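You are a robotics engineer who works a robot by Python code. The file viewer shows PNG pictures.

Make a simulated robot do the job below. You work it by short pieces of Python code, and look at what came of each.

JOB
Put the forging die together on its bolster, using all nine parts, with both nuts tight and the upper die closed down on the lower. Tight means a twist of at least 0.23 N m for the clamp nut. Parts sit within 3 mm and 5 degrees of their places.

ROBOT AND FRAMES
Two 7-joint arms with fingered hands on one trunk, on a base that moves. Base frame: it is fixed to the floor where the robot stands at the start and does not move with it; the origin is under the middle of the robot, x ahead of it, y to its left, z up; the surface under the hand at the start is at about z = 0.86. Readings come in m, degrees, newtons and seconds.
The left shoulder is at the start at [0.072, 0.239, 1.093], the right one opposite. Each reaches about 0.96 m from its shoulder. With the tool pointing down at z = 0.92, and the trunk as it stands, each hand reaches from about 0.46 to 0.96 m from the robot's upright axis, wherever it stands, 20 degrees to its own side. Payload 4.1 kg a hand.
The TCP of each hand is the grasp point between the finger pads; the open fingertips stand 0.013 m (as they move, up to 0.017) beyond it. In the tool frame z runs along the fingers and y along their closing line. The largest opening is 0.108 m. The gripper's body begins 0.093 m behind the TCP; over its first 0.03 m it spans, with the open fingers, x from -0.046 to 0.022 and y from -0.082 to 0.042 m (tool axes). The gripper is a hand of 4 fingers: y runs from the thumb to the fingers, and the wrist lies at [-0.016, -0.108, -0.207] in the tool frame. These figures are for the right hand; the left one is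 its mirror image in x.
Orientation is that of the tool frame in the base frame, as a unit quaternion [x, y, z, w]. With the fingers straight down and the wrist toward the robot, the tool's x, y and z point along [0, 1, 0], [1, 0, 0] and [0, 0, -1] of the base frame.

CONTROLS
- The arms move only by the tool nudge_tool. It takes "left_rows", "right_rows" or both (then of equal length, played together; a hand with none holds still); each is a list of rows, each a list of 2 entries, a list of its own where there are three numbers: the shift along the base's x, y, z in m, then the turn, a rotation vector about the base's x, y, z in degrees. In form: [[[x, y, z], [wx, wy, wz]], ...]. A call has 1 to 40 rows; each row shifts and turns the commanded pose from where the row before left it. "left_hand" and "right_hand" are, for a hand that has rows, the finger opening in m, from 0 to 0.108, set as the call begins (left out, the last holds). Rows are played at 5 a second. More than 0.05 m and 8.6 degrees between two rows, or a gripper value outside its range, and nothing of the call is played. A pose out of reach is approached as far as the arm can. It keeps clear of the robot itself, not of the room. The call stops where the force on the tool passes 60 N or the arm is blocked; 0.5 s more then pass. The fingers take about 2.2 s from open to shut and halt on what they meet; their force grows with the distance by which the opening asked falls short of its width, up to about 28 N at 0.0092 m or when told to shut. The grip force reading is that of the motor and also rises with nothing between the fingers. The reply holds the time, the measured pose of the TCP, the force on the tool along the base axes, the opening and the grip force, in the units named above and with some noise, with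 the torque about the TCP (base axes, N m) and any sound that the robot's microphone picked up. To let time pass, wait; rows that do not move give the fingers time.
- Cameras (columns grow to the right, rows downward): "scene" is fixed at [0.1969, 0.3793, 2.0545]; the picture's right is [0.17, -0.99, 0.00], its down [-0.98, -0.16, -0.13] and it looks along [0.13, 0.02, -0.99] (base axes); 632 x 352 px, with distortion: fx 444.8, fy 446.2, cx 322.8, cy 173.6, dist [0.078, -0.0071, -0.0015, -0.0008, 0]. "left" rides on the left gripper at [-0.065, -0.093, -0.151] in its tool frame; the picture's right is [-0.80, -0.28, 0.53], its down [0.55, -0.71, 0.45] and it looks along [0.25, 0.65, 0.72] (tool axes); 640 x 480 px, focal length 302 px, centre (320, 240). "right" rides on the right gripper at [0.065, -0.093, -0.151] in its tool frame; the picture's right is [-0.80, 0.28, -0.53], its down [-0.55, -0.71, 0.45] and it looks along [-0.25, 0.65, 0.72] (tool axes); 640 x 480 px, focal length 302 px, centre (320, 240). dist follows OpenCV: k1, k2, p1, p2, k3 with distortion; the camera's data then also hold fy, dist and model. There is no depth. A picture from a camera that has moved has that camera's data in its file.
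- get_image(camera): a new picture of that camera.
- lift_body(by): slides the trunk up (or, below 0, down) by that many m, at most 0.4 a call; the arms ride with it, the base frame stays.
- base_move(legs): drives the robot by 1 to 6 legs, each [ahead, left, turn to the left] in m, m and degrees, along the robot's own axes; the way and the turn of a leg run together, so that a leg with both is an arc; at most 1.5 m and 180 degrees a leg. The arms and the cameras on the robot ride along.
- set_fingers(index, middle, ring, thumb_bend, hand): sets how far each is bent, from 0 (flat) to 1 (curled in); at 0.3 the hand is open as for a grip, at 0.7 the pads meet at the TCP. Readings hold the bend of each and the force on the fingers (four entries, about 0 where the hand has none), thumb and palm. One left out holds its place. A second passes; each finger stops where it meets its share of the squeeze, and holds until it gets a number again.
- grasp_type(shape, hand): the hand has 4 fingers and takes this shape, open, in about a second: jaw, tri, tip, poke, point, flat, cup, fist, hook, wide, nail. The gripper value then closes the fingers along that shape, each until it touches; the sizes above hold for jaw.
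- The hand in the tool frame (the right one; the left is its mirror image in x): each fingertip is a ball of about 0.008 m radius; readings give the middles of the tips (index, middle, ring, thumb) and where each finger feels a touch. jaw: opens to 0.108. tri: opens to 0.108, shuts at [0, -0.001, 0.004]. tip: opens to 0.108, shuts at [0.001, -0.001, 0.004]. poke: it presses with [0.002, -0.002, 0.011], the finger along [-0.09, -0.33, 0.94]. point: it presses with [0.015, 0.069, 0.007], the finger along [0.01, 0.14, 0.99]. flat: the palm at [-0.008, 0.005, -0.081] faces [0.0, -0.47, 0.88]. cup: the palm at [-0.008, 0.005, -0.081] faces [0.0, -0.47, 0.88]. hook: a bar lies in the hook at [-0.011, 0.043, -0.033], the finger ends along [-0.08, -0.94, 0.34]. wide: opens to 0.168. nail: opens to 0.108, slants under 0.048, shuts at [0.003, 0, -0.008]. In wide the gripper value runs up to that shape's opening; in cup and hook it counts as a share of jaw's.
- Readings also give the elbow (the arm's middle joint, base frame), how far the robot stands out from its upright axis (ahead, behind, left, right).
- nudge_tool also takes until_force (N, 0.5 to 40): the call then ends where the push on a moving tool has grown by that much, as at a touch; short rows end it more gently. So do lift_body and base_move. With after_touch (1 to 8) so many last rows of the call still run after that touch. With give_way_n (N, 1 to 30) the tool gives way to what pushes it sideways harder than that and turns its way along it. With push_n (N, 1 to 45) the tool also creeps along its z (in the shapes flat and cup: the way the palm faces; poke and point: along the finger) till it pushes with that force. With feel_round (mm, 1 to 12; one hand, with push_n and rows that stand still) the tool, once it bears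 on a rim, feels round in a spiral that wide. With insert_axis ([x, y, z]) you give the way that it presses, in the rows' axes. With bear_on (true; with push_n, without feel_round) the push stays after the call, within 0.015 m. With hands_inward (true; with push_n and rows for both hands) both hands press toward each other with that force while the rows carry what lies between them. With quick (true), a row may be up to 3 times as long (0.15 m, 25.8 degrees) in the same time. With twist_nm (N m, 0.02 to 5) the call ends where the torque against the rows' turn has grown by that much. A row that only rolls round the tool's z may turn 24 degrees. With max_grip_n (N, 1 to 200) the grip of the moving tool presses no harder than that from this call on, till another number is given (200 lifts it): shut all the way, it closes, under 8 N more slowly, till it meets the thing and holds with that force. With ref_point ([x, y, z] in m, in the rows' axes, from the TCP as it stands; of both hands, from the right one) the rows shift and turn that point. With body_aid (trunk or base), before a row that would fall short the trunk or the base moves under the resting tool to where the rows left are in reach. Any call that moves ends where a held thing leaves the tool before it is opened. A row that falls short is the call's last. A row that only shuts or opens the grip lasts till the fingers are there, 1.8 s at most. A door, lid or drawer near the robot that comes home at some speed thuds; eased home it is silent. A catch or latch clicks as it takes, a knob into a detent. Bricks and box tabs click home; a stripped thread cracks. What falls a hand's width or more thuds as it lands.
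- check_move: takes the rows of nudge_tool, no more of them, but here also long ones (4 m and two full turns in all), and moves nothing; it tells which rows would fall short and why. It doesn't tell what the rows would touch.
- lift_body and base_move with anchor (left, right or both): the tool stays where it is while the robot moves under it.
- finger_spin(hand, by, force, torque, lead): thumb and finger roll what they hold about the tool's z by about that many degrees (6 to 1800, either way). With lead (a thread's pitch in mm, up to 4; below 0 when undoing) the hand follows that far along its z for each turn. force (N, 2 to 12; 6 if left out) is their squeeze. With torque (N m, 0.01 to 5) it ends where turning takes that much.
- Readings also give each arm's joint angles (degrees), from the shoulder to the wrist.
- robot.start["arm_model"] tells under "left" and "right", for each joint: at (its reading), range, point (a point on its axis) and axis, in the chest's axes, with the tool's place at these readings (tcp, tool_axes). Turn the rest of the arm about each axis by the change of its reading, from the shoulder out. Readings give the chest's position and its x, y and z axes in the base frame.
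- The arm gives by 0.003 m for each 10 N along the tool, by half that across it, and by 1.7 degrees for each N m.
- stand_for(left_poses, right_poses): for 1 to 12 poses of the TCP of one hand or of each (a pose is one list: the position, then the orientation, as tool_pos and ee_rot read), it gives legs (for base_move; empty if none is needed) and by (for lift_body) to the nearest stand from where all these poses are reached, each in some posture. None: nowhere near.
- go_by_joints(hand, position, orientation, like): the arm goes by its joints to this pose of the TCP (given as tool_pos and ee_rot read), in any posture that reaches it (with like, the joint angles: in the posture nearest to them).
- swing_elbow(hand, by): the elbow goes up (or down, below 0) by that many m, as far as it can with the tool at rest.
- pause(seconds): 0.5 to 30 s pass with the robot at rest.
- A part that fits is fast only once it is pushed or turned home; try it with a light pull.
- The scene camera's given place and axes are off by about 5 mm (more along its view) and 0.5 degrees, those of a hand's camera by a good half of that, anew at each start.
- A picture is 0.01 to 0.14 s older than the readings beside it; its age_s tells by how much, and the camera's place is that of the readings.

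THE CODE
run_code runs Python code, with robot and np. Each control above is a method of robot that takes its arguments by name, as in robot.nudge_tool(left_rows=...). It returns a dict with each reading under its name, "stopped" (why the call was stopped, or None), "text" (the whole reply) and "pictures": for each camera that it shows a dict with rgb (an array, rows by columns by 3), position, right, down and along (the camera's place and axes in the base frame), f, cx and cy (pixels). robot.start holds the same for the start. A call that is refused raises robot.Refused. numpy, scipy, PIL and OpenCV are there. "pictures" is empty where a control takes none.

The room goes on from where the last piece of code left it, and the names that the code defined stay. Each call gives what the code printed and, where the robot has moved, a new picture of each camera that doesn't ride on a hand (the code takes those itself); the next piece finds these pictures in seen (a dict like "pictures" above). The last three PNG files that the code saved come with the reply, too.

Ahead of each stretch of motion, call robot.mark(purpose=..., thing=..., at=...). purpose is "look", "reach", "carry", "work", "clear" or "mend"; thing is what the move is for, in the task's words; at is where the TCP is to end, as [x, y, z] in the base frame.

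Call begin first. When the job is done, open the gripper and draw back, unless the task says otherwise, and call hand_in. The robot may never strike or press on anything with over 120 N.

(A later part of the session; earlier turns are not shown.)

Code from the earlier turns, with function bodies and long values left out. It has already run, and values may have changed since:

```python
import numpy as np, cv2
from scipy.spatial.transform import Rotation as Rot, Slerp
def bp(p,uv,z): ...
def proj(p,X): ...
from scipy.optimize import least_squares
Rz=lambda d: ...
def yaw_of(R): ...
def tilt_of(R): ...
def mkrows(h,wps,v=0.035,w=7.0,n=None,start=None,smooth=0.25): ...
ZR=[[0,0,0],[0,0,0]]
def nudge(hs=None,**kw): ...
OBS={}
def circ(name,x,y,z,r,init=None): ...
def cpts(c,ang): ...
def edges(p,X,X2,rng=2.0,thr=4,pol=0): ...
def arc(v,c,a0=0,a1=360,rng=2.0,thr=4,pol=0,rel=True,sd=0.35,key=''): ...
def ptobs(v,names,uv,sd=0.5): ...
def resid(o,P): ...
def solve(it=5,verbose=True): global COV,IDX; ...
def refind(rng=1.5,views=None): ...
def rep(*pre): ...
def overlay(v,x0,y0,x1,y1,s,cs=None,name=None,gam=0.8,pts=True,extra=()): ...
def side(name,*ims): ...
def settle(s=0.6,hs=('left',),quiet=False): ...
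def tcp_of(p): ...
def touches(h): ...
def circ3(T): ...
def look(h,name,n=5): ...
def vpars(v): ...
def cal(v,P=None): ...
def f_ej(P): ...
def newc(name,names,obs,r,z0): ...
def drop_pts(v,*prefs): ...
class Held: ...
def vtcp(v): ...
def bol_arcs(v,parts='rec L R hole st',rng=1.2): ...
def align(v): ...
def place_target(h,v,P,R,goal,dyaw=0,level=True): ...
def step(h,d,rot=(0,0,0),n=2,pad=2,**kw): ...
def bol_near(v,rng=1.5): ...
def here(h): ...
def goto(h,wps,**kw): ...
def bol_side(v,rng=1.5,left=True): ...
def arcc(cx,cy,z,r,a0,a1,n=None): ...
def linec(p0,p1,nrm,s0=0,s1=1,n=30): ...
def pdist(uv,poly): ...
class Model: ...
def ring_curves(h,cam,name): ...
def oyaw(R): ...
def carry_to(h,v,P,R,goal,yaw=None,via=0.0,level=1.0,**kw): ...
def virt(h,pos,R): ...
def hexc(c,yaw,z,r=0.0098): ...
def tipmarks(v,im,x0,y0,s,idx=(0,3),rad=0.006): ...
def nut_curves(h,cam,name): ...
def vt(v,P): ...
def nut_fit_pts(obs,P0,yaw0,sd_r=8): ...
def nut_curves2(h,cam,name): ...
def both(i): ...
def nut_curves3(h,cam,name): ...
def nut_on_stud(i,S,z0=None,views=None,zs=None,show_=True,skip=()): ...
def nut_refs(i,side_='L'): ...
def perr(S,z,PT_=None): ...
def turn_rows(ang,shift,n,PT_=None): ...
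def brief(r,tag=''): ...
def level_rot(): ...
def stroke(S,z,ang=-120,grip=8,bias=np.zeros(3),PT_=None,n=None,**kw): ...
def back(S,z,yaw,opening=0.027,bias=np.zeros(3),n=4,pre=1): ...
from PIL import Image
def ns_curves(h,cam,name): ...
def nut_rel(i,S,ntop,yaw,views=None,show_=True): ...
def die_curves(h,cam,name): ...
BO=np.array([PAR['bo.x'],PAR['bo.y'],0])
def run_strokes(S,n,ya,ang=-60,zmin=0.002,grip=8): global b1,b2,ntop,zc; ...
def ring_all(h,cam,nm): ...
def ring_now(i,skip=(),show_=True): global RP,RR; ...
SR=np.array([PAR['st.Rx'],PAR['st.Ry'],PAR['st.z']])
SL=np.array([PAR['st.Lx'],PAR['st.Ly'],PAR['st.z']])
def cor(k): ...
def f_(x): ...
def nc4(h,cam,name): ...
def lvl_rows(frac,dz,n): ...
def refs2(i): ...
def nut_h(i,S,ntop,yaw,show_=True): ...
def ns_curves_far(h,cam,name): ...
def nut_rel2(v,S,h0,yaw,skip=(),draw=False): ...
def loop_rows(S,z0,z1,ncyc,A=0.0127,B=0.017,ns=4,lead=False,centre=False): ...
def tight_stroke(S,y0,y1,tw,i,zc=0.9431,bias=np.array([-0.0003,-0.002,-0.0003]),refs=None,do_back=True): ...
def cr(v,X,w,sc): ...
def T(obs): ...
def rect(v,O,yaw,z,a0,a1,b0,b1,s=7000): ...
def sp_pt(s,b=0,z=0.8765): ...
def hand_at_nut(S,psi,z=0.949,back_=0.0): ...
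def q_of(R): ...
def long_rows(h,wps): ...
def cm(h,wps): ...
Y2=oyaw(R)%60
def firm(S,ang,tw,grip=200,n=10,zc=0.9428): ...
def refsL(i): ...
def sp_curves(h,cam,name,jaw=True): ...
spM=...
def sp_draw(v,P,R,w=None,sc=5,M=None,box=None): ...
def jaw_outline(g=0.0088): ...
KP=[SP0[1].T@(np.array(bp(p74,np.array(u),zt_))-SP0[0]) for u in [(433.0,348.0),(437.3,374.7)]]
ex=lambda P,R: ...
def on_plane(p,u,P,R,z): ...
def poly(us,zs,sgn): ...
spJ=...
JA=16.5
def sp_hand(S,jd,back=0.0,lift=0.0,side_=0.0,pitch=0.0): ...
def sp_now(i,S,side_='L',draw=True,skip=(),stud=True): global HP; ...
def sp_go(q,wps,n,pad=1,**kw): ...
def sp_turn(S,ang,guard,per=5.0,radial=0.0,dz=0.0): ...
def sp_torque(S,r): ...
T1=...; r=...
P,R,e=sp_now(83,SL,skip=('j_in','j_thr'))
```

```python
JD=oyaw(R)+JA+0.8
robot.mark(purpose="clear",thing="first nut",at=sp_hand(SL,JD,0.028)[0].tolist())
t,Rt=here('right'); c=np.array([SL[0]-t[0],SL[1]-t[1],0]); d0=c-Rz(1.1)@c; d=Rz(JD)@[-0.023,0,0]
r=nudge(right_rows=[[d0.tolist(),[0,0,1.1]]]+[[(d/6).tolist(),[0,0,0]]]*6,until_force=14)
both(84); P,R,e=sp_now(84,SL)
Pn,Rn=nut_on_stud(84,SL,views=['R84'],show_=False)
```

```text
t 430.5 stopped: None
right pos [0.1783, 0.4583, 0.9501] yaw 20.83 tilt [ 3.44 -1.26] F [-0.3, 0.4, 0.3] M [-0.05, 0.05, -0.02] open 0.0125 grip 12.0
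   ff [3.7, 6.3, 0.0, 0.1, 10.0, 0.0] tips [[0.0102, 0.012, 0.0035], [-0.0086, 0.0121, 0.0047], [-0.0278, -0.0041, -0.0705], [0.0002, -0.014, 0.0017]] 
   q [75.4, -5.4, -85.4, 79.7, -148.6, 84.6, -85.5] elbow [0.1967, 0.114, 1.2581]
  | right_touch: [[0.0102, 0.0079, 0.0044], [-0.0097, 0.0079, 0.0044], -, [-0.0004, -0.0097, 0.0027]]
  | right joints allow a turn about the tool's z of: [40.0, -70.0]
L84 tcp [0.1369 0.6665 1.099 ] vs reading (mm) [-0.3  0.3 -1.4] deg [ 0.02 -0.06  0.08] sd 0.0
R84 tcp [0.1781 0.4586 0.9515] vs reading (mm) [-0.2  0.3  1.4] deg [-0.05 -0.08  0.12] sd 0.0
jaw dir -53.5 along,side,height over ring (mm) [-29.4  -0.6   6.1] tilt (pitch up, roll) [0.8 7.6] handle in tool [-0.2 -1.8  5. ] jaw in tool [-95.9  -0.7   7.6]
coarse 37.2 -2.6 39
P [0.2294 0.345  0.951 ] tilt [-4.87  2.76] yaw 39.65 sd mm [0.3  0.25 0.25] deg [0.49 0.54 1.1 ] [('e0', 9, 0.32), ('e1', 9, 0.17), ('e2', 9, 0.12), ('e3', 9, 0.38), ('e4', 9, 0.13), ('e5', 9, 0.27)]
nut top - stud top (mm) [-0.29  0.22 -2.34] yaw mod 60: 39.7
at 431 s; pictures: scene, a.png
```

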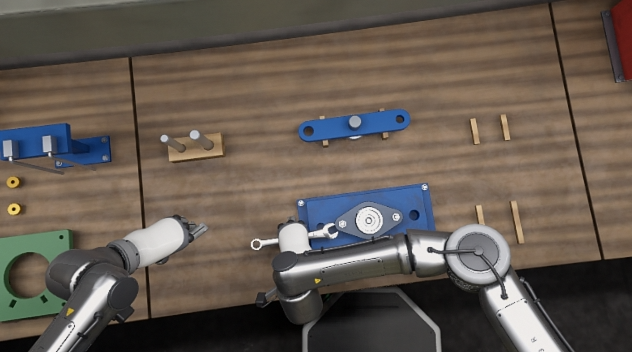

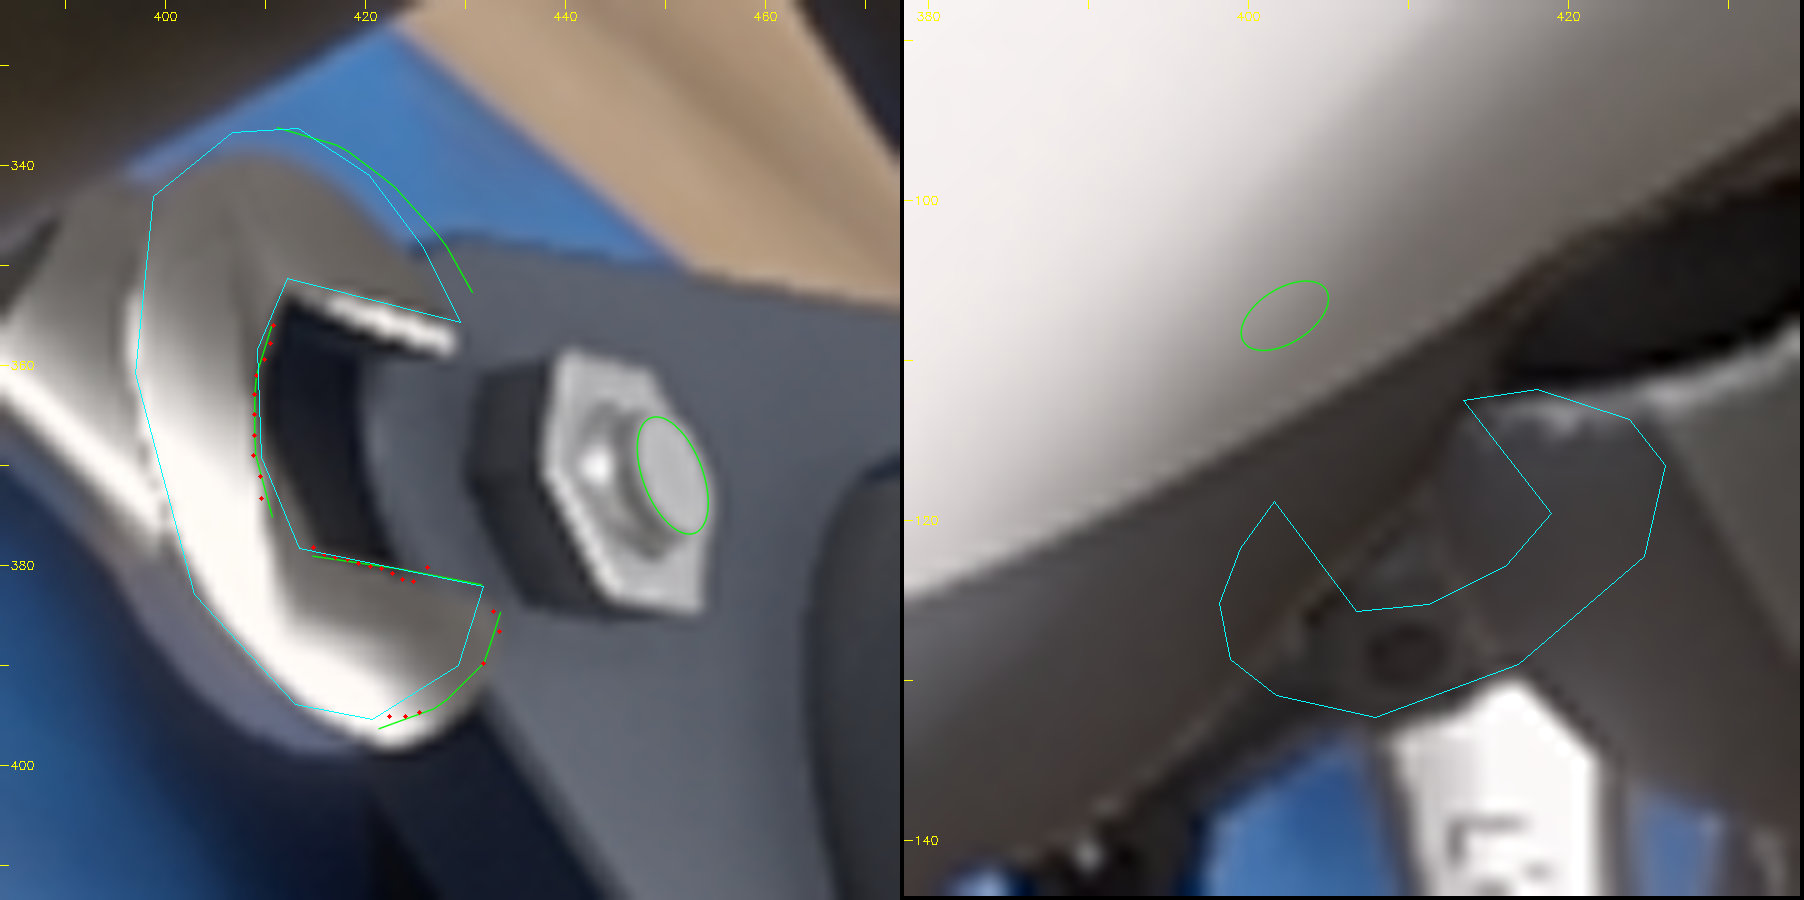

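```python
def sp_refit(q,HP0,rngs=(4,2,1.2,1.0),skip=()):
    t,Rt=vtcp(q); P,R=spJ.fit([q],t+Rt@HP0[0],Rt@HP0[1],sd_p=(0.001,)*3,sd_r=(1,1,1),rngs=rngs,thr=3,skip=skip); return (Rt.T@(P-t),Rt.T@R)
HP0=(np.array([0.0905,-0.0018,-0.0022]),None)
t,Rt=vtcp('R75'); P_,R_=spJ.fit(['R75'],np.array([0.5155,0.0841,0.9048]),Rot.from_rotvec(np.radians([2.39,2.08,0])).as_matrix()@Rz(-74.05),rngs=(1.5,1.0),thr=3,quiet=True); HPa=(Rt.T@(P_-t),Rt.T@R_)
HP=sp_refit('R84',HPa); P,R,e=sp_now(84,SL)
JD2=Y2+30+1.0
t,Rt=vtcp('R84'); a=sp_hand(SR,JD2,0.025,0.006); b=sp_hand(SR,JD2,0.032,0.04)
mid=(np.array([0.125,0.33,0.995]),Slerp([0,1],Rot.from_matrix([Rt,a[1]]))(0.5).as_matrix())
wps=[(t+[-0.01,0.0,0.035],Rt),mid,b,a]
rows=mkrows('right',wps,v=0.035,w=7,start=(t,Rt)); print(len(rows),a[0],yaw_of(a[1]))
print(robot.check_move(right_rows=rows)['text'])
```

```text
P [0.1469 0.5429 0.9506] tilt [0.73 0.66] yaw -70.73 sd mm [0.18 0.14 0.32] deg [0.13 0.28 0.08] [('far0', 37, 0.16), ('bot0', 26, 0.15), ('in', 28, 0.26), ('hf', 25, 0.54), ('j_far', 17, 0.36), ('j_in', 16, 0.4), ('j_thr', 7, 0.46), ('j_tip', 12, 0.24)]
jaw dir -54.4 along,side,height over ring (mm) [-30.   -1.9   5.7] tilt (pitch up, roll) [ 0.6 -1. ] handle in tool [ 0.1 -1.4  4.8] jaw in tool [-95.6  -1.8   7.9]
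18 [0.1552 0.177  0.9566] 107.87748991686044
every row is in reach
right fingertips at the last pose, as now bent (base frame): [[0.142, 0.185, 0.951], [0.16, 0.191, 0.952], [0.181, 0.176, 1.027], [0.159, 0.162, 0.952]]
at 431 s; pictures: scene, a.png
```

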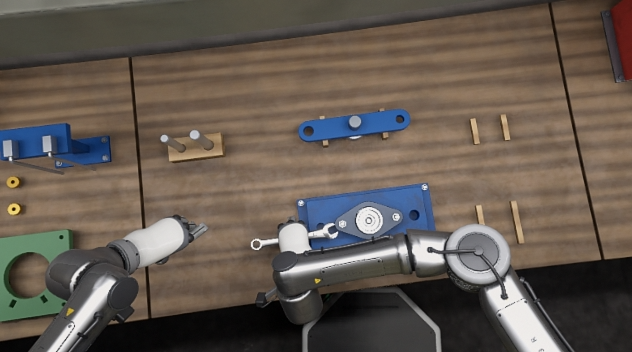

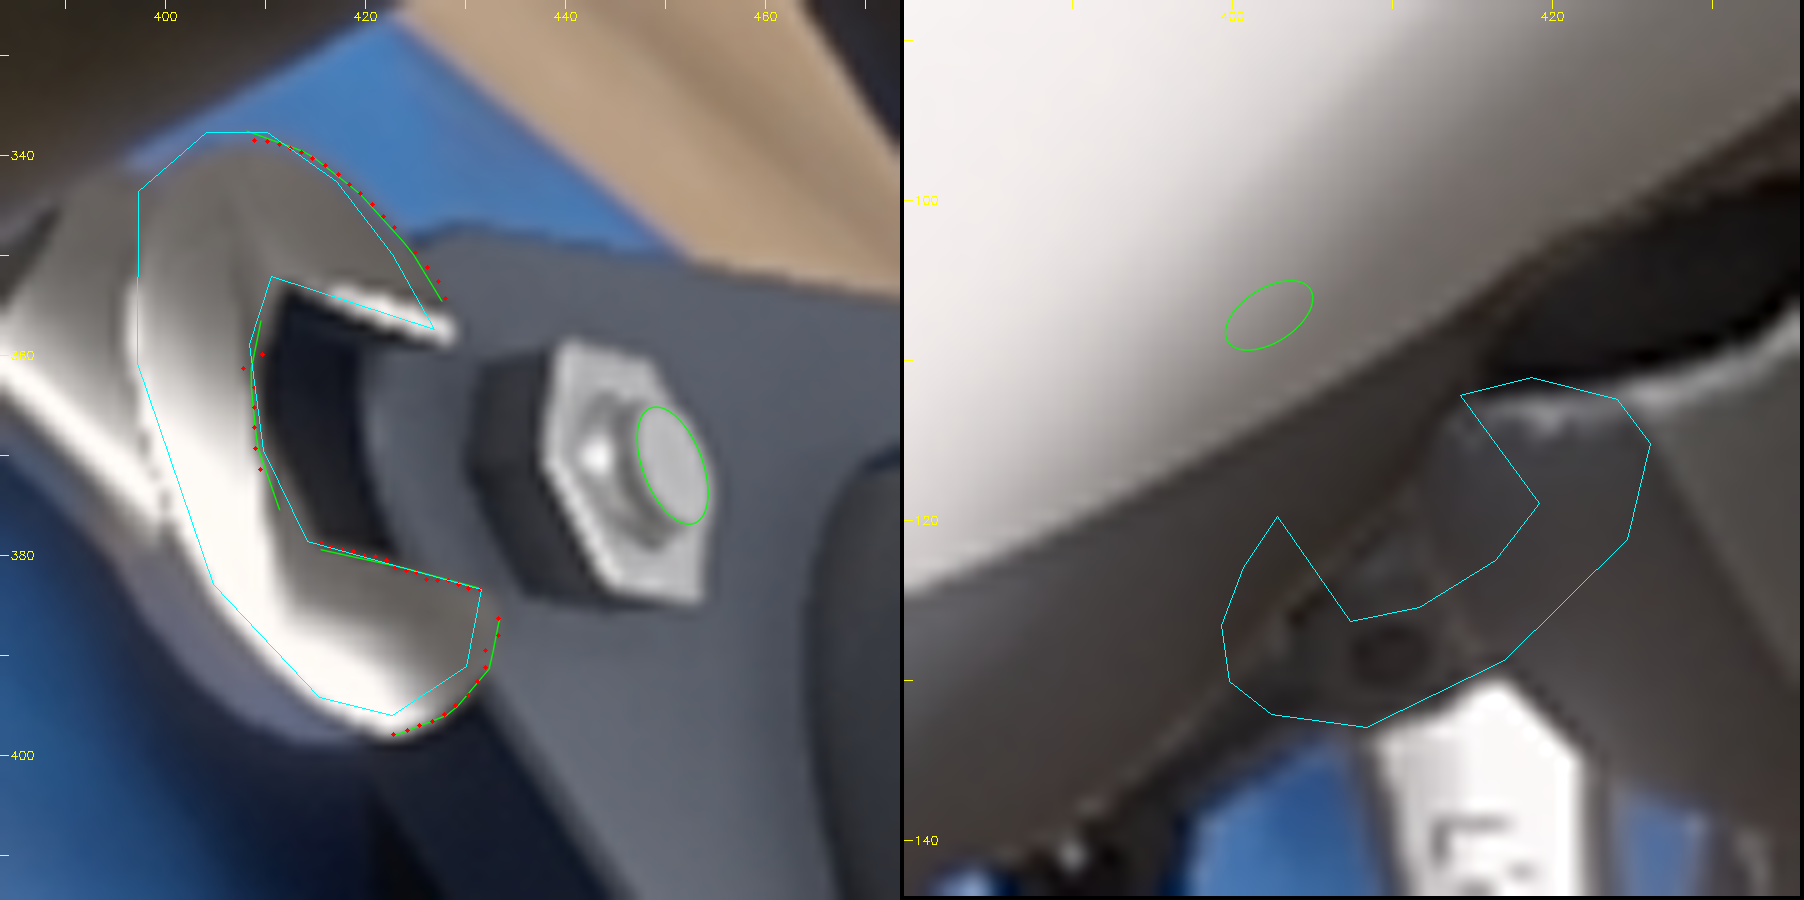

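```python
robot.mark(purpose="carry",thing="spanner",at=a[0].tolist())
r=nudge(right_rows=rows+[ZR])
both(85); HP=sp_refit('R85',HP); P,R,e=sp_now(85,SR,'R')
Pn,Rn=nut_on_stud(85,SR,show_=False); Pn,Rn=nut_on_stud(85,SR,views=['R85'],show_=False)
```

```text
t 431.9 stopped: stopped in row 5 (right hand): the held thing left the tool; the commanded pose is now the measured one
right pos [0.1678, 0.4533, 0.9791] yaw 22.85 tilt [ 3.72 -1.23] F [0.1, 1.1, 0.4] M [0.01, 0.0, 0.0] open 0.0004 grip 0.1
   ff [0.0, 0.0, 0.0, 0.0, 0.0, 0.0] tips [[0.0099, 0.0077, 0.004], [-0.0103, 0.0061, 0.0038], [-0.0264, -0.0074, -0.0604], [0.0008, -0.0098, 0.0031]] 
   q [78.4, -3.6, -84.3, 85.2, -146.2, 86.6, -85.3] elbow [0.2093, 0.1115, 1.2803]
  | right joints allow a turn about the tool's z of: [50.0, -70.0]
  | stopped in row 5 (right hand): the held thing left the tool; the commanded pose is now the measured one
L85 tcp [0.1383 0.6665 1.099 ] vs reading (mm) [ 1.5 -0.8 -0. ] deg [ 0.29 -0.14 -0.03] sd 0.00079
R85 tcp [0.1694 0.4512 0.9821] vs reading (mm) [ 1.6 -2.1  3. ] deg [ 0.25 -0.07  0.17] sd 0.0
P [0.1344 0.5373 0.9788] tilt [-1.51  0.02] yaw -68.92 sd mm [0.41 0.22 0.62] deg [0.23 0.33 0.14] [('far0', 1, 0.79), ('in', 5, 0.35), ('hf', 2, 0.59), ('j_far', 12, 0.42), ('j_in', 7, 0.12), ('j_thr', 9, 0.38), ('j_tip', 4, 0.37)]
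jaw dir -52.6 along,side,height over ring (mm) [-154.3   37.8   34.8] tilt (pitch up, roll) [0.7 2.2] handle in tool [ 1.1 -1.1  6.1] jaw in tool [-94.6  -1.9   8.8]
coarse 26.5 -3.4 54
P [0.2677 0.2188 0.9503] tilt [-3.19  3.78] yaw 62.37 sd mm [0.26 0.3  0.21] deg [0.56 0.61 1.33] [('e0', 1, 0.65), ('e1', 4, 0.77), ('e2', 4, 0.73), ('e0', 9, 0.15), ('e1', 9, 0.11), ('e2', 9, 0.15), ('e3', 9, 0.15), ('e4', 1, 0.14), ('e5', 7, 0.29)]
nut top - stud top (mm) [-0.09  0.31 -3.05] yaw mod 60: 2.4
coarse 25.2 -3.4 54
P [0.2679 0.2187 0.9502] tilt [-2.99  3.64] yaw 61.94 sd mm [0.26 0.3  0.21] deg [0.56 0.61 1.34] [('e0', 9, 0.15), ('e1', 9, 0.08), ('e2', 9, 0.18), ('e3', 9, 0.15), ('e4', 1, 0.16), ('e5', 7, 0.29)]
nut top - stud top (mm) [ 0.04  0.18 -3.12] yaw mod 60: 1.9
at 432 s; pictures: scene, a.png
```

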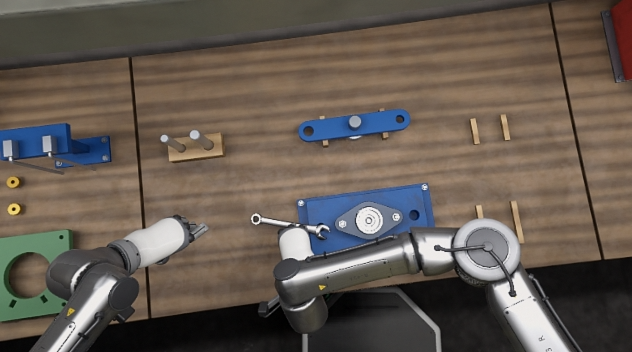

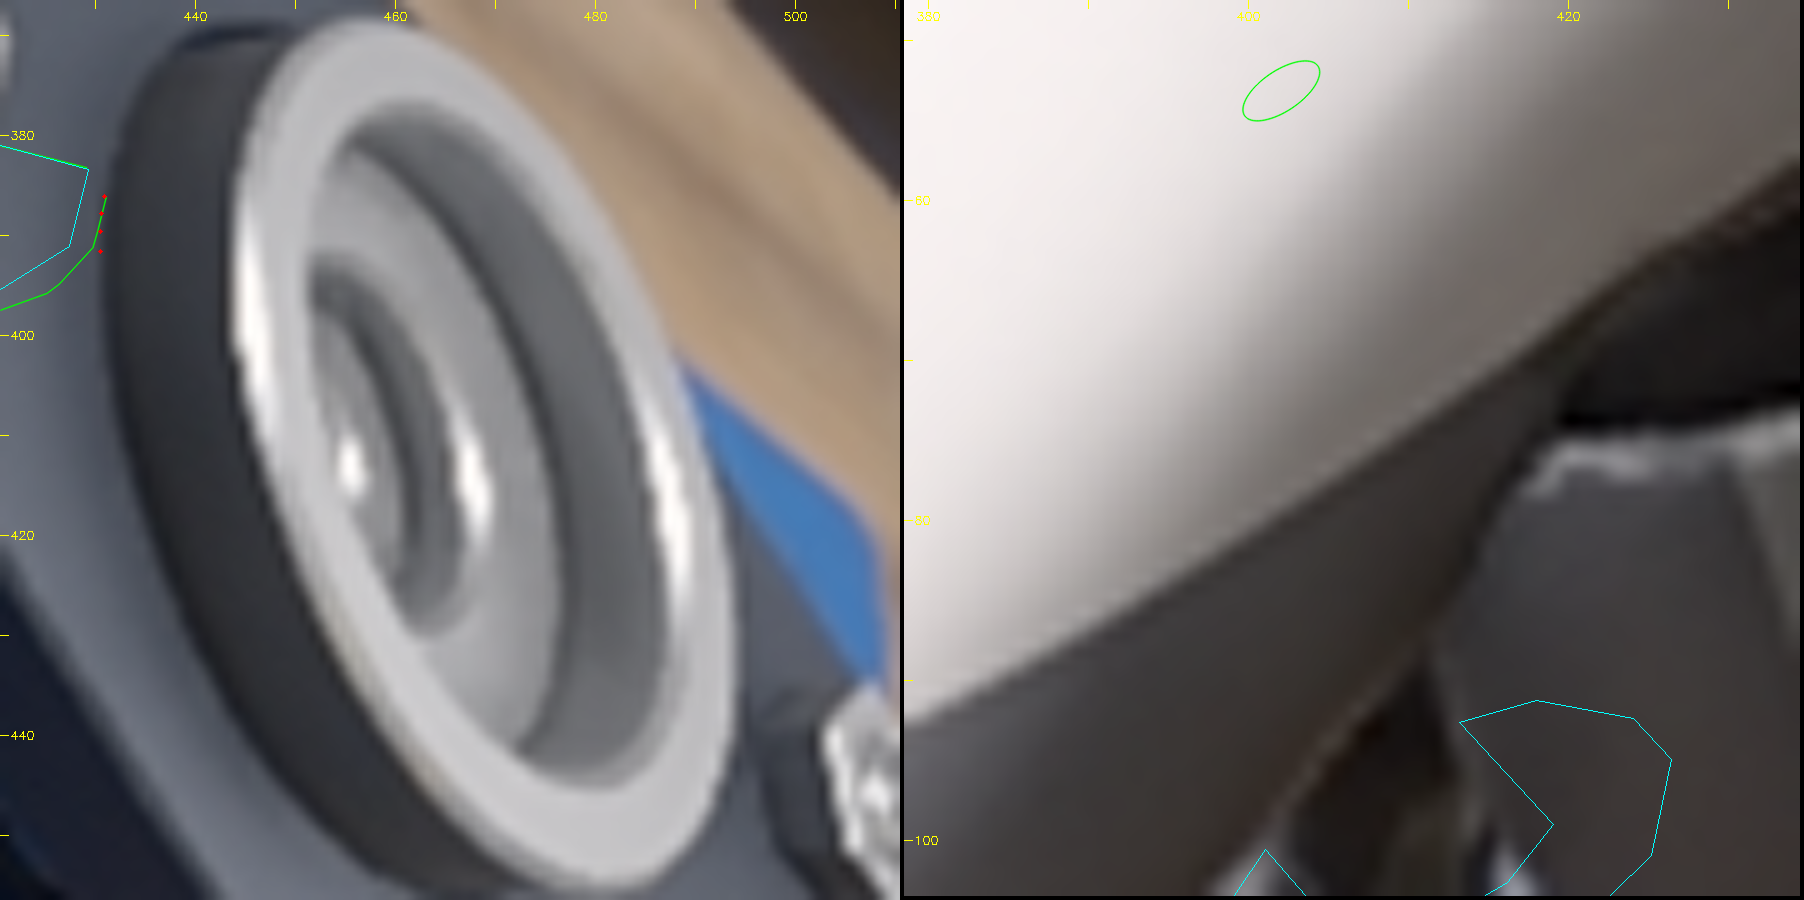

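```python
print(r['text'])
s=look('scene','S86'); both(86)
Image.fromarray(cal('R86')['rgb'].astype(np.uint8)).resize((1280,960),Image.LANCZOS).save('a.png')
Image.fromarray(cal('L86')['rgb'].astype(np.uint8)).resize((1280,960),Image.LANCZOS).save('b.png')
side('c.png',overlay('S86',235,180,365,270,10,[],gam=0.8,pts=False))
```

```text
t: 431.9
left_tool_pos: [0.1368, 0.6673, 1.099]
left_ee_rot: [0.926, 0.378, 0.001, 0.004]
left_wrist_force: [0.7, 0.0, 0.2]
left_moment: [-0.04, 0.03, -0.03]
left_opening: 0.0392
left_grasp_force: 0.1
left_shape: nail
left_bend: [0.62, 0.93, 0.95, 0.29]
left_finger forces: [0.0, 0.0, 0.1, 0.1, 0.0, 0.0]
left_fingertips: [[-0.0011, 0.0281, -0.0073], [0.0093, -0.0042, -0.0513], [0.0269, -0.0073, -0.06], [0.0013, -0.028, -0.0086]]
left_joint angles: [9.5, 105.8, -28.4, 120.4, 124.0, -35.7, -47.9]
left_elbow: [-0.2331, 0.7529, 1.4704]
right_tool_pos: [0.1678, 0.4533, 0.9791]
right_ee_rot: [0.553, 0.832, 0.009, 0.033]
right_wrist_force: [0.1, 1.1, 0.4]
right_moment: [0.01, 0.0, 0.0]
right_opening: 0.0004
right_grasp_force: 0.1
right_shape: tri
right_bend: [0.7, 0.7, 0.95, 0.69]
right_finger forces: [0.0, 0.0, 0.0, 0.0, 0.0, 0.0]
right_fingertips: [[0.0099, 0.0077, 0.004], [-0.0103, 0.0061, 0.0038], [-0.0264, -0.0074, -0.0604], [0.0008, -0.0098, 0.0031]]
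right_joint angles: [78.4, -3.6, -84.3, 85.2, -146.2, 86.6, -85.3]
right_elbow: [0.2093, 0.1115, 1.2803]
right joints allow a turn about the tool's z of: [50.0, -70.0]
trunk travel left (down, up): [-0.882, 0.058]
robot x, y, heading: [-0.2307, 0.1362, 9.8]
stands out: [0.517, 0.289, 0.693, 0.315]
chest position: [-0.2306, 0.1389, 1.3756]
chest axes: [[0.9855, 0.1699, -0.0032], [-0.1699, 0.9855, -0.0039], [0.0025, 0.0044, 1.0]]
stopped in row 5 (right hand): the held thing left the tool; the commanded pose is now the measured one
L86 tcp [0.1387 0.6662 1.0993] vs reading (mm) [ 1.9 -1.1  0.3] deg [ 0.33 -0.13 -0.03] sd 0.0
R86 tcp [0.1694 0.4512 0.9821] vs reading (mm) [ 1.6 -2.1  3. ] deg [ 0.25 -0.07  0.17] sd 0.0
at 432 s; pictures: a.png, b.png, c.png
```

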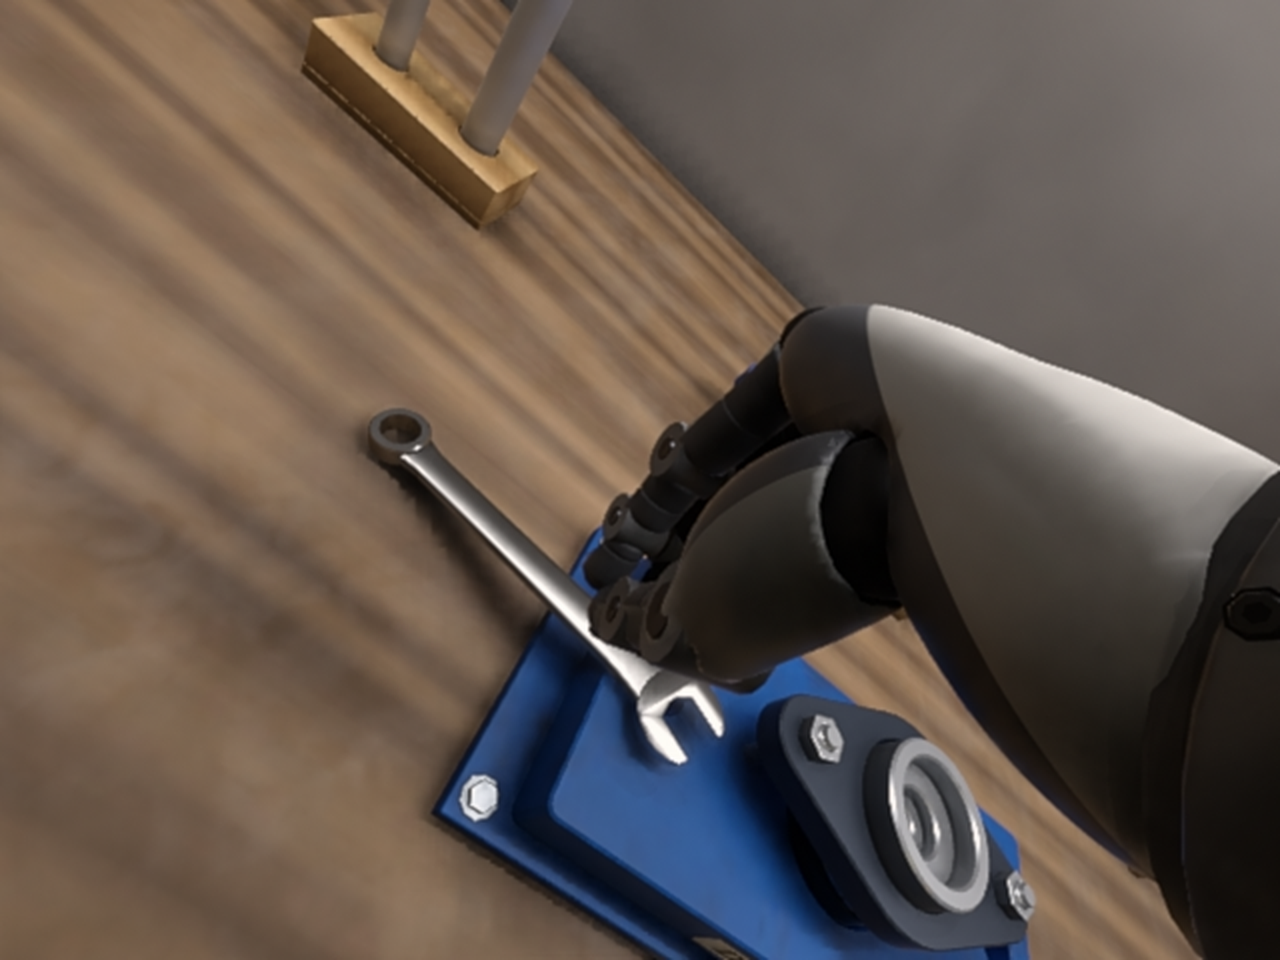

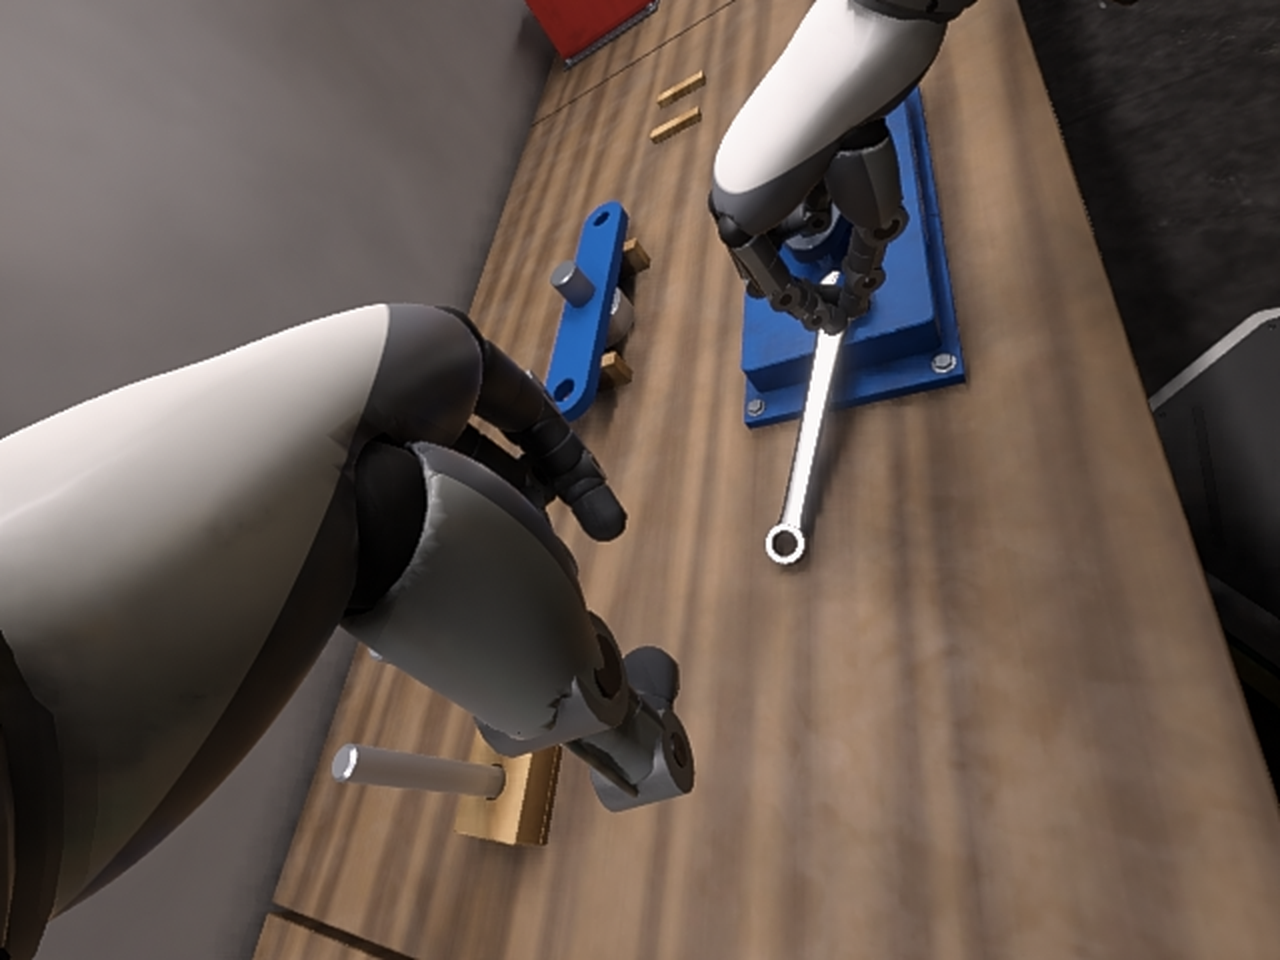

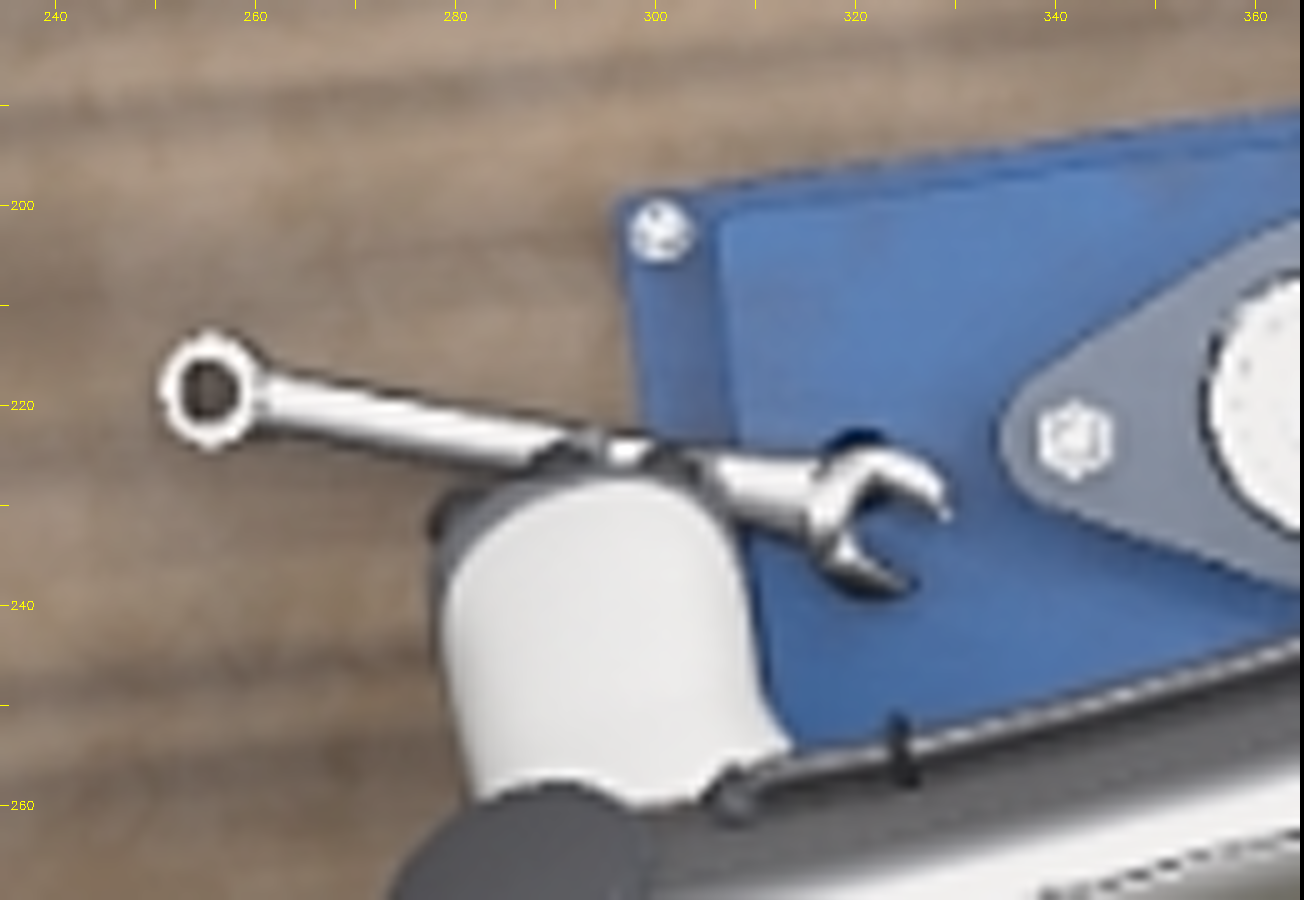

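```python
def refs86(i,extra=True):
    l=f'L{i}';q=f'R{i}'
    arc(l,'up.hR',0,360,2); arc(l,'up.hL',0,360,2); arc(l,'up.knob',0,360,2)
    if extra: arc(q,'st.L',-90,90,2.5,pol=-1); arc(q,'st.R',-90,90,2.5,pol=-1)
    solve(2,verbose=False); refind(1.2,[l,q]); solve(1,verbose=8)
for k in [k for k in OBS if k[0] in('L85','R85')]: del OBS[k]
refs86(86)
Xa=T([('R86',(200.0,214.0)),('L86',(392.3,271.3)),('S86',(255.6,218.5))])
Xb=T([('R86',(341.5,382.0)),('S86',(326.5,237.5))]); Xc=T([('R86',(361.5,367.5)),('S86',(329.5,231.0))])
KPm=[k*[1,-1,1] for k in KP]
def f_(x):
    R=Rot.from_rotvec(x[3:]).as_matrix(); P=x[:3]
    return np.concatenate([proj(cal('R86'),P)-[200,214],proj(cal('L86'),P)-[392.3,271.3],proj(cal('R86'),P+R@KPm[0])-[341.5,382],proj(cal('R86'),P+R@KPm[1])-[361.5,367.5],proj(cal('S86'),P+R@KPm[0])-[326.5,237.5],proj(cal('S86'),P+R@KPm[1])-[329.5,231]])
so=least_squares(f_,np.r_[Xa,(Rot.from_euler('z',-93,degrees=True)*Rot.from_euler('y',-15,degrees=True)).as_rotvec()],x_scale=[1e-3]*3+[1e-2]*3); print(so.fun.round(1))
P,R=so.x[:3],Rot.from_rotvec(so.x[3:]).as_matrix()
def sp_c2(h,cam,name):
    o=sp_curves(h,cam,name,jaw='all')
    return [c for c in o if c[0]!='hn']
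spF=Model(sp_c2,dict(spM.shape),{})
ex=lambda P,R:np.concatenate([(proj(cal('R86'),P+R@k)-np.array(u))/0.8 for k,u in zip(KPm,[(341.5,382.0),(361.5,367.5)])])
P,R=spF.fit(['R86','L86'],P,R,sd_p=(0.002,)*3,sd_r=(2,2,2),rngs=(2,1.3,1.0),thr=3,extra=ex)
print('yaw',oyaw(R),'pitch',np.degrees(np.arcsin(R[2,0])),'roll',np.degrees(np.arcsin(R[2,1])))
for s_ in (0.0,0.09,0.11,0.14,0.186): X=P+R@[s_,0,-0.0051]; print(s_,X.round(4),(Rz(-16.77)@(X-BO)).round(4))
def sp_draw2(v,P,R,mirror,sc=5,M=None,m=25):
    M=M or spF; p=cal(v); u=proj(p,np.array([P+R@[-0.02,0,0],P+R@[0.205,0,0]])); lo=np.maximum(0,u.min(0)-m).astype(int); hi=np.minimum([640,480],u.max(0)+m).astype(int)
    im=M.draw(v,lo[0],lo[1],hi[0],hi[1],sc,PR=(P,R)); q_=((proj(p,P+(jaw_outline()*[1,-1 if mirror else 1,1])@R.T)-lo+.5)*sc).astype(np.int32); cv2.polylines(im,[q_],False,(0,255,255),1); return im
side('a.png',sp_draw2('R86',P,R,True,4),sp_draw2('L86',P,R,True,5)); FL=(P.copy(),R.copy())
```

```text
L84/up.hL:0.17(33) L84/up.knob:0.36(38) R84/st.L:0.20(12) L86/up.hR:0.18(21) L86/up.hL:0.23(33) L86/up.knob:0.35(38) R86/st.L:0.33(11) R86/st.R:0.14(8)
[0.2083 0.5674 0.8741] [[-0.5, 0.1], [-0.4, -0.1], [0.1, 0.0]]
[0.1899 0.3758 0.9164] [[-0.2, -1.0], [0.2, 0.2]]
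[0.2074 0.3717 0.9257] [[0.0, 0.0], [-0.0, -0.0]]
[-0.4  0.2 -0.6  0.3  0.7 -0.9 -0.5  0.9  0.6 -0.  -0.2  0.5]
Traceback (most recent call last):
  File "code155", line 22, in <module>
    P,R=spF.fit(['R86','L86'],P,R,sd_p=(0.002,)*3,sd_r=(2,2,2),rngs=(2,1.3,1.0),thr=3,extra=ex)
        ~~~~~~~^^^^^^^^^^^^^^^^^^^^^^^^^^^^^^^^^^^^^^^^^^^^^^^^^^^^^^^^^^^^^^^^^^^^^^^^^^^^^^^^
  File "code53", line 31, in fit
    so=least_squares(res,x,x_scale=[1e-3]*3+[1e-2]*3+[1e-3]*len(ks),diff_step=None,max_nfev=30); x=so.x
ValueError: operands could not be broadcast together with shapes (199,) (219,)
at 432 s; pictures: none, as the robot has not moved
```

```python
def frozen(views,P,R,f=sp_c2):
    C={cal(v)['cam']:f(spM.shape,R.T@(cal(v)['position']-P),cal(v)['cam']) for v in views}
    return Model(lambda h,cam,name:C.get(name,[]),{},{})
spF=frozen(['R86','L86'],P,R)
P,R=spF.fit(['R86','L86'],P,R,sd_p=(0.002,)*3,sd_r=(2,2,2),rngs=(2,1.3,1.0),thr=3,extra=ex)
print('yaw',oyaw(R),'pitch',np.degrees(np.arcsin(R[2,0])),'roll',np.degrees(np.arcsin(R[2,1])))
for s_ in (0.0,0.09,0.11,0.14,0.186): X=P+R@[s_,0,-0.0051]; print(s_,X.round(4),(Rz(-16.77)@(X-BO)).round(4))
def sp_draw2(v,P,R,mirror,sc=5,M=None,m=25):
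    M=M or spF; p=cal(v); u=proj(p,np.array([P+R@[-0.02,0,0],P+R@[0.205,0,0]])); lo=np.maximum(0,u.min(0)-m).astype(int); hi=np.minimum([640,480],u.max(0)+m).astype(int)
    im=M.draw(v,lo[0],lo[1],hi[0],hi[1],sc,PR=(P,R)); q_=((proj(p,P+(jaw_outline()*[1,-1 if mirror else 1,1])@R.T)-lo+.5)*sc).astype(np.int32); cv2.polylines(im,[q_],False,(0,255,255),1); return im
side('a.png',sp_draw2('R86',P,R,True,4),sp_draw2('L86',P,R,True,5)); FL=(P.copy(),R.copy())
print('bolster corners'); 
for u_ in [(277.5,402.0)]: print(Rz(-16.77)@(np.array(bp(cal('R86'),np.array(u_),0.9034))-BO))
for u_,z in [((373.5,186.5),0.9034),((467,159.5),0.9034),((373.5,211),0.871),((482,188),0.871)]: print(Rz(-16.77)@(np.array(bp(cal('L86'),np.array(u_),z))-BO))
```

```text
P [0.209  0.5673 0.873 ] tilt [-19.55  14.02] yaw -90.52 sd mm [0.17 0.09 0.26] deg [0.34 0.84 0.39] [('far0', 30, 0.61), ('bot0', 10, 0.3), ('bot1', 10, 0.55), ('in', 16, 0.54), ('hf', 20, 0.39), ('far0', 29, 0.45), ('bot0', 35, 0.22), ('in', 28, 0.39), ('hf', 30, 0.33)]
yaw -90.51649437011497 pitch 14.90435833126794 roll 19.37996964215199
0.0 [0.2107 0.566  0.8684] [0.0456 0.2829 0.8684]
0.09 [0.21   0.479  0.8915] [0.0198 0.1999 0.8915]
0.11 [0.2098 0.4597 0.8967] [0.0141 0.1814 0.8967]
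0.14 [0.2095 0.4307 0.9044] [0.0054 0.1538 0.9044]
0.186 [0.2091 0.3863 0.9162] [-0.0078  0.1113  0.9162]
bolster corners
[-0.0653  0.1455  0.9034]
[0.0638 0.1528 0.9034]
[-0.0693  0.1499  0.9034]
[0.077  0.1749 0.871 ]
[-0.0797  0.1772  0.871 ]
at 432 s; pictures: a.png
```

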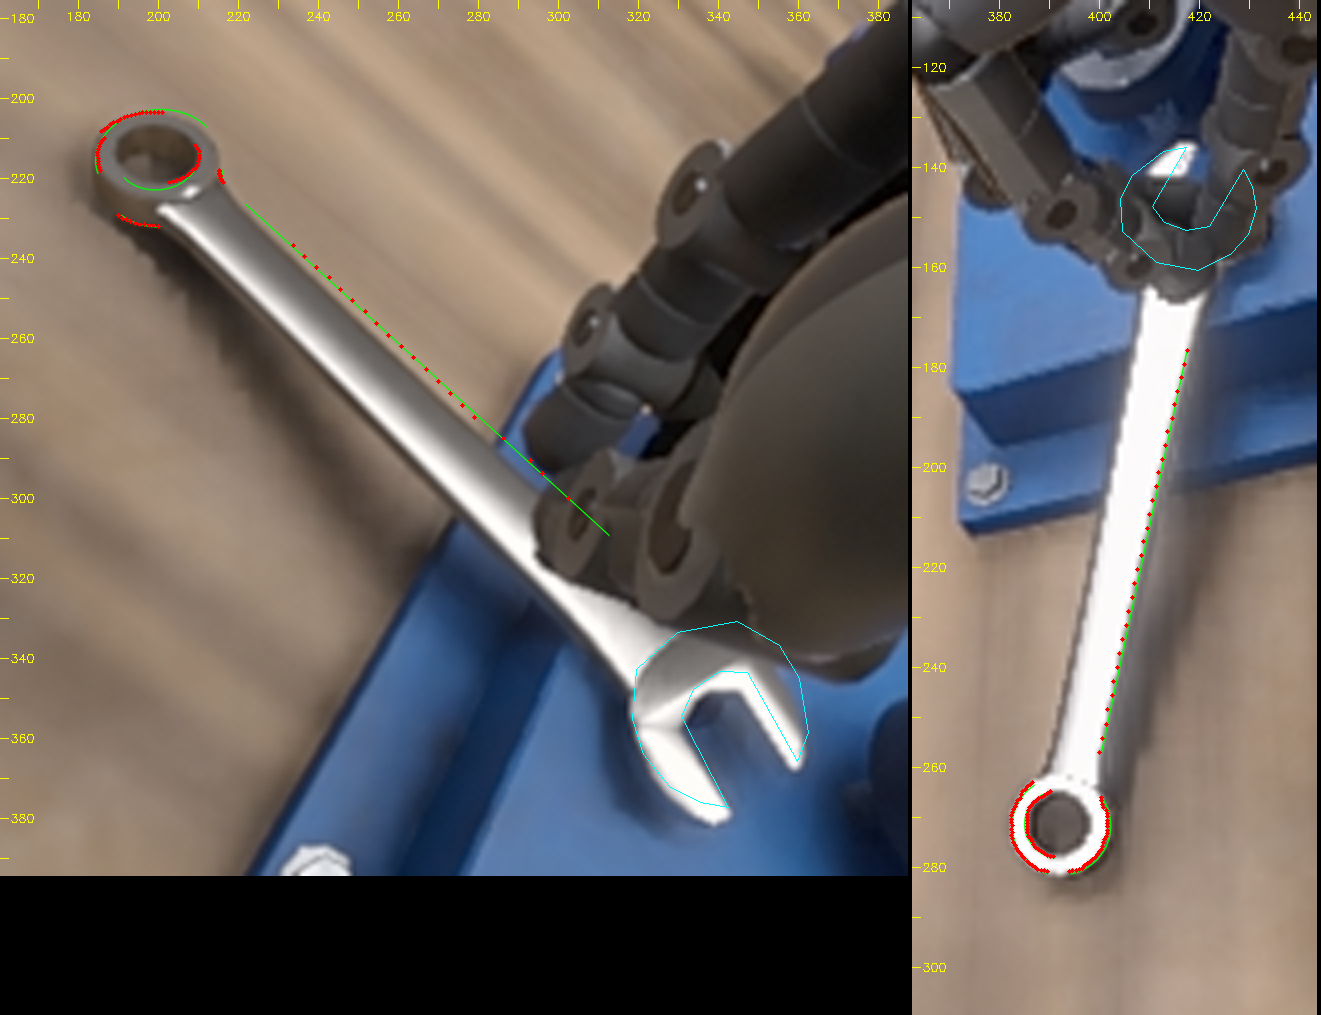

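```python
R=(Rot.from_euler('z',-91.5,degrees=True)*Rot.from_euler('y',-15,degrees=True)*Rot.from_euler('x',4.7,degrees=True)).as_matrix(); P=Xa.copy()
spF=frozen(['R86','L86'],P,R)
P,R=spF.fit(['R86','L86'],P,R,sd_p=(0.002,)*3,sd_r=(2,0.3,2),rngs=(2.5,1.5,1.0),thr=3,extra=lambda P,R:ex(P,R)*0.4)
print('yaw',oyaw(R),'pitch',np.degrees(np.arcsin(R[2,0])),'roll',np.degrees(np.arcsin(R[2,1])),ex(P,R)*0.8)
for s_ in (0.0,0.09,0.11,0.14,0.186): X=P+R@[s_,0,-0.0051]; print(s_,X.round(4),(Rz(-16.77)@(X-BO)).round(4))
side('a.png',sp_draw2('R86',P,R,True,4),sp_draw2('L86',P,R,True,5)); FL=(P.copy(),R.copy())
# hand frame for an edge grip: x=-axis, y=spanner y, z=-normal ; phi>0 = wrist toward the robot
def sp_grip(P,R,s,phi,off=(0,0,0),tz=0.0034):
    A=Rot.from_rotvec(R[:,0]*np.radians(phi)).as_matrix(); Rt=A@np.c_[-R[:,0],R[:,1],-R[:,2]]
    return P+R@(np.array([s,0,-0.0051])+off)-Rt@[0,-0.0015,tz],Rt
for ph in (45,-45): X,Rt=sp_grip(P,R,0.092,ph); print(ph,X.round(3),Rt[:,2].round(2),(X+Rt@[-0.016,-0.108,-0.207]).round(3))
up3=np.array([0,0,0.03]); hv=lambda w,d=up3:(w[0]+d,w[1])
for a_,b_ in ((45,-45),(-45,45)):
    cm('right',[hv(sp_grip(P,R,0.092,a_/2),up3*2),hv(sp_grip(P,R,0.092,a_)),sp_grip(P,R,0.092,a_),hv(sp_grip(P,R,0.092,a_/2)),hv(sp_grip(P,R,0.092,0)),hv(sp_grip(P,R,0.092,b_/2)),sp_grip(P,R,0.092,b_),sp_grip(P,R,0.092,0)])
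```

```text
P [0.2085 0.5674 0.8739] tilt [-4.07 16.74] yaw -92.94 sd mm [0.14 0.01 0.21] deg [0.43 0.28 0.31] [('far0', 43, 0.37), ('bot0', 13, 0.25), ('in', 28, 0.19), ('hf', 24, 0.21), ('far0', 32, 0.15), ('bot0', 22, 0.47), ('in', 28, 0.26), ('hf', 28, 0.68)]
yaw -92.94251494611562 pitch 16.809457486943344 roll 4.716585784913255 [ 1.2128  2.4735 -1.8499  5.4131]
0.0 [0.2088 0.5659 0.8691] [0.0438 0.2834 0.8691]
0.09 [0.2044 0.4799 0.8951] [0.0147 0.2023 0.8951]
0.11 [0.2034 0.4608 0.9009] [0.0083 0.1843 0.9009]
0.14 [0.202  0.4321 0.9096] [-0.0014  0.1572  0.9096]
0.186 [0.1997 0.3881 0.9229] [-0.0162  0.1158  0.9229]
45 [0.203 0.479 0.899] [ 0.75 -0.23 -0.62] [-0.025  0.49   0.952]
-45 [0.208 0.478 0.897] [-0.65 -0.19 -0.73] [0.261 0.526 1.12 ]
right right hand would fall short: row 1, 2, 3, 4, 5, 6, 7, 8 (row 1: the arm would meet the robot's body; short by 0.016 m and 11.0 degrees; the last pose is in reach with the trunk moved by -0.15 m; with body_aid the robot looks for a place from which the rows are in reach)
right fingertips at the last pose, as now bent (base frame): [[0.211, 0.485, 0.895], [0.208, 0.468, 0.9], [0.193, 0.469, 0.965], [0.2, 0.478, 0.897]] 

right right hand would fall short: row 1, 2, 3, 4, 5, 6, 7, 8 (row 1: the arm would meet the robot's body; short by 0.006 m and 4.0 degrees; the last pose is in reach with the trunk moved by -0.15 m; with body_aid the robot looks for a place from which the rows are in reach)
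right fingertips at the last pose, as now bent (base frame): [[0.211, 0.485, 0.895], [0.208, 0.468, 0.9], [0.193, 0.469, 0.965], [0.2, 0.478, 0.897]]
at 432 s; pictures: scene, a.png
```

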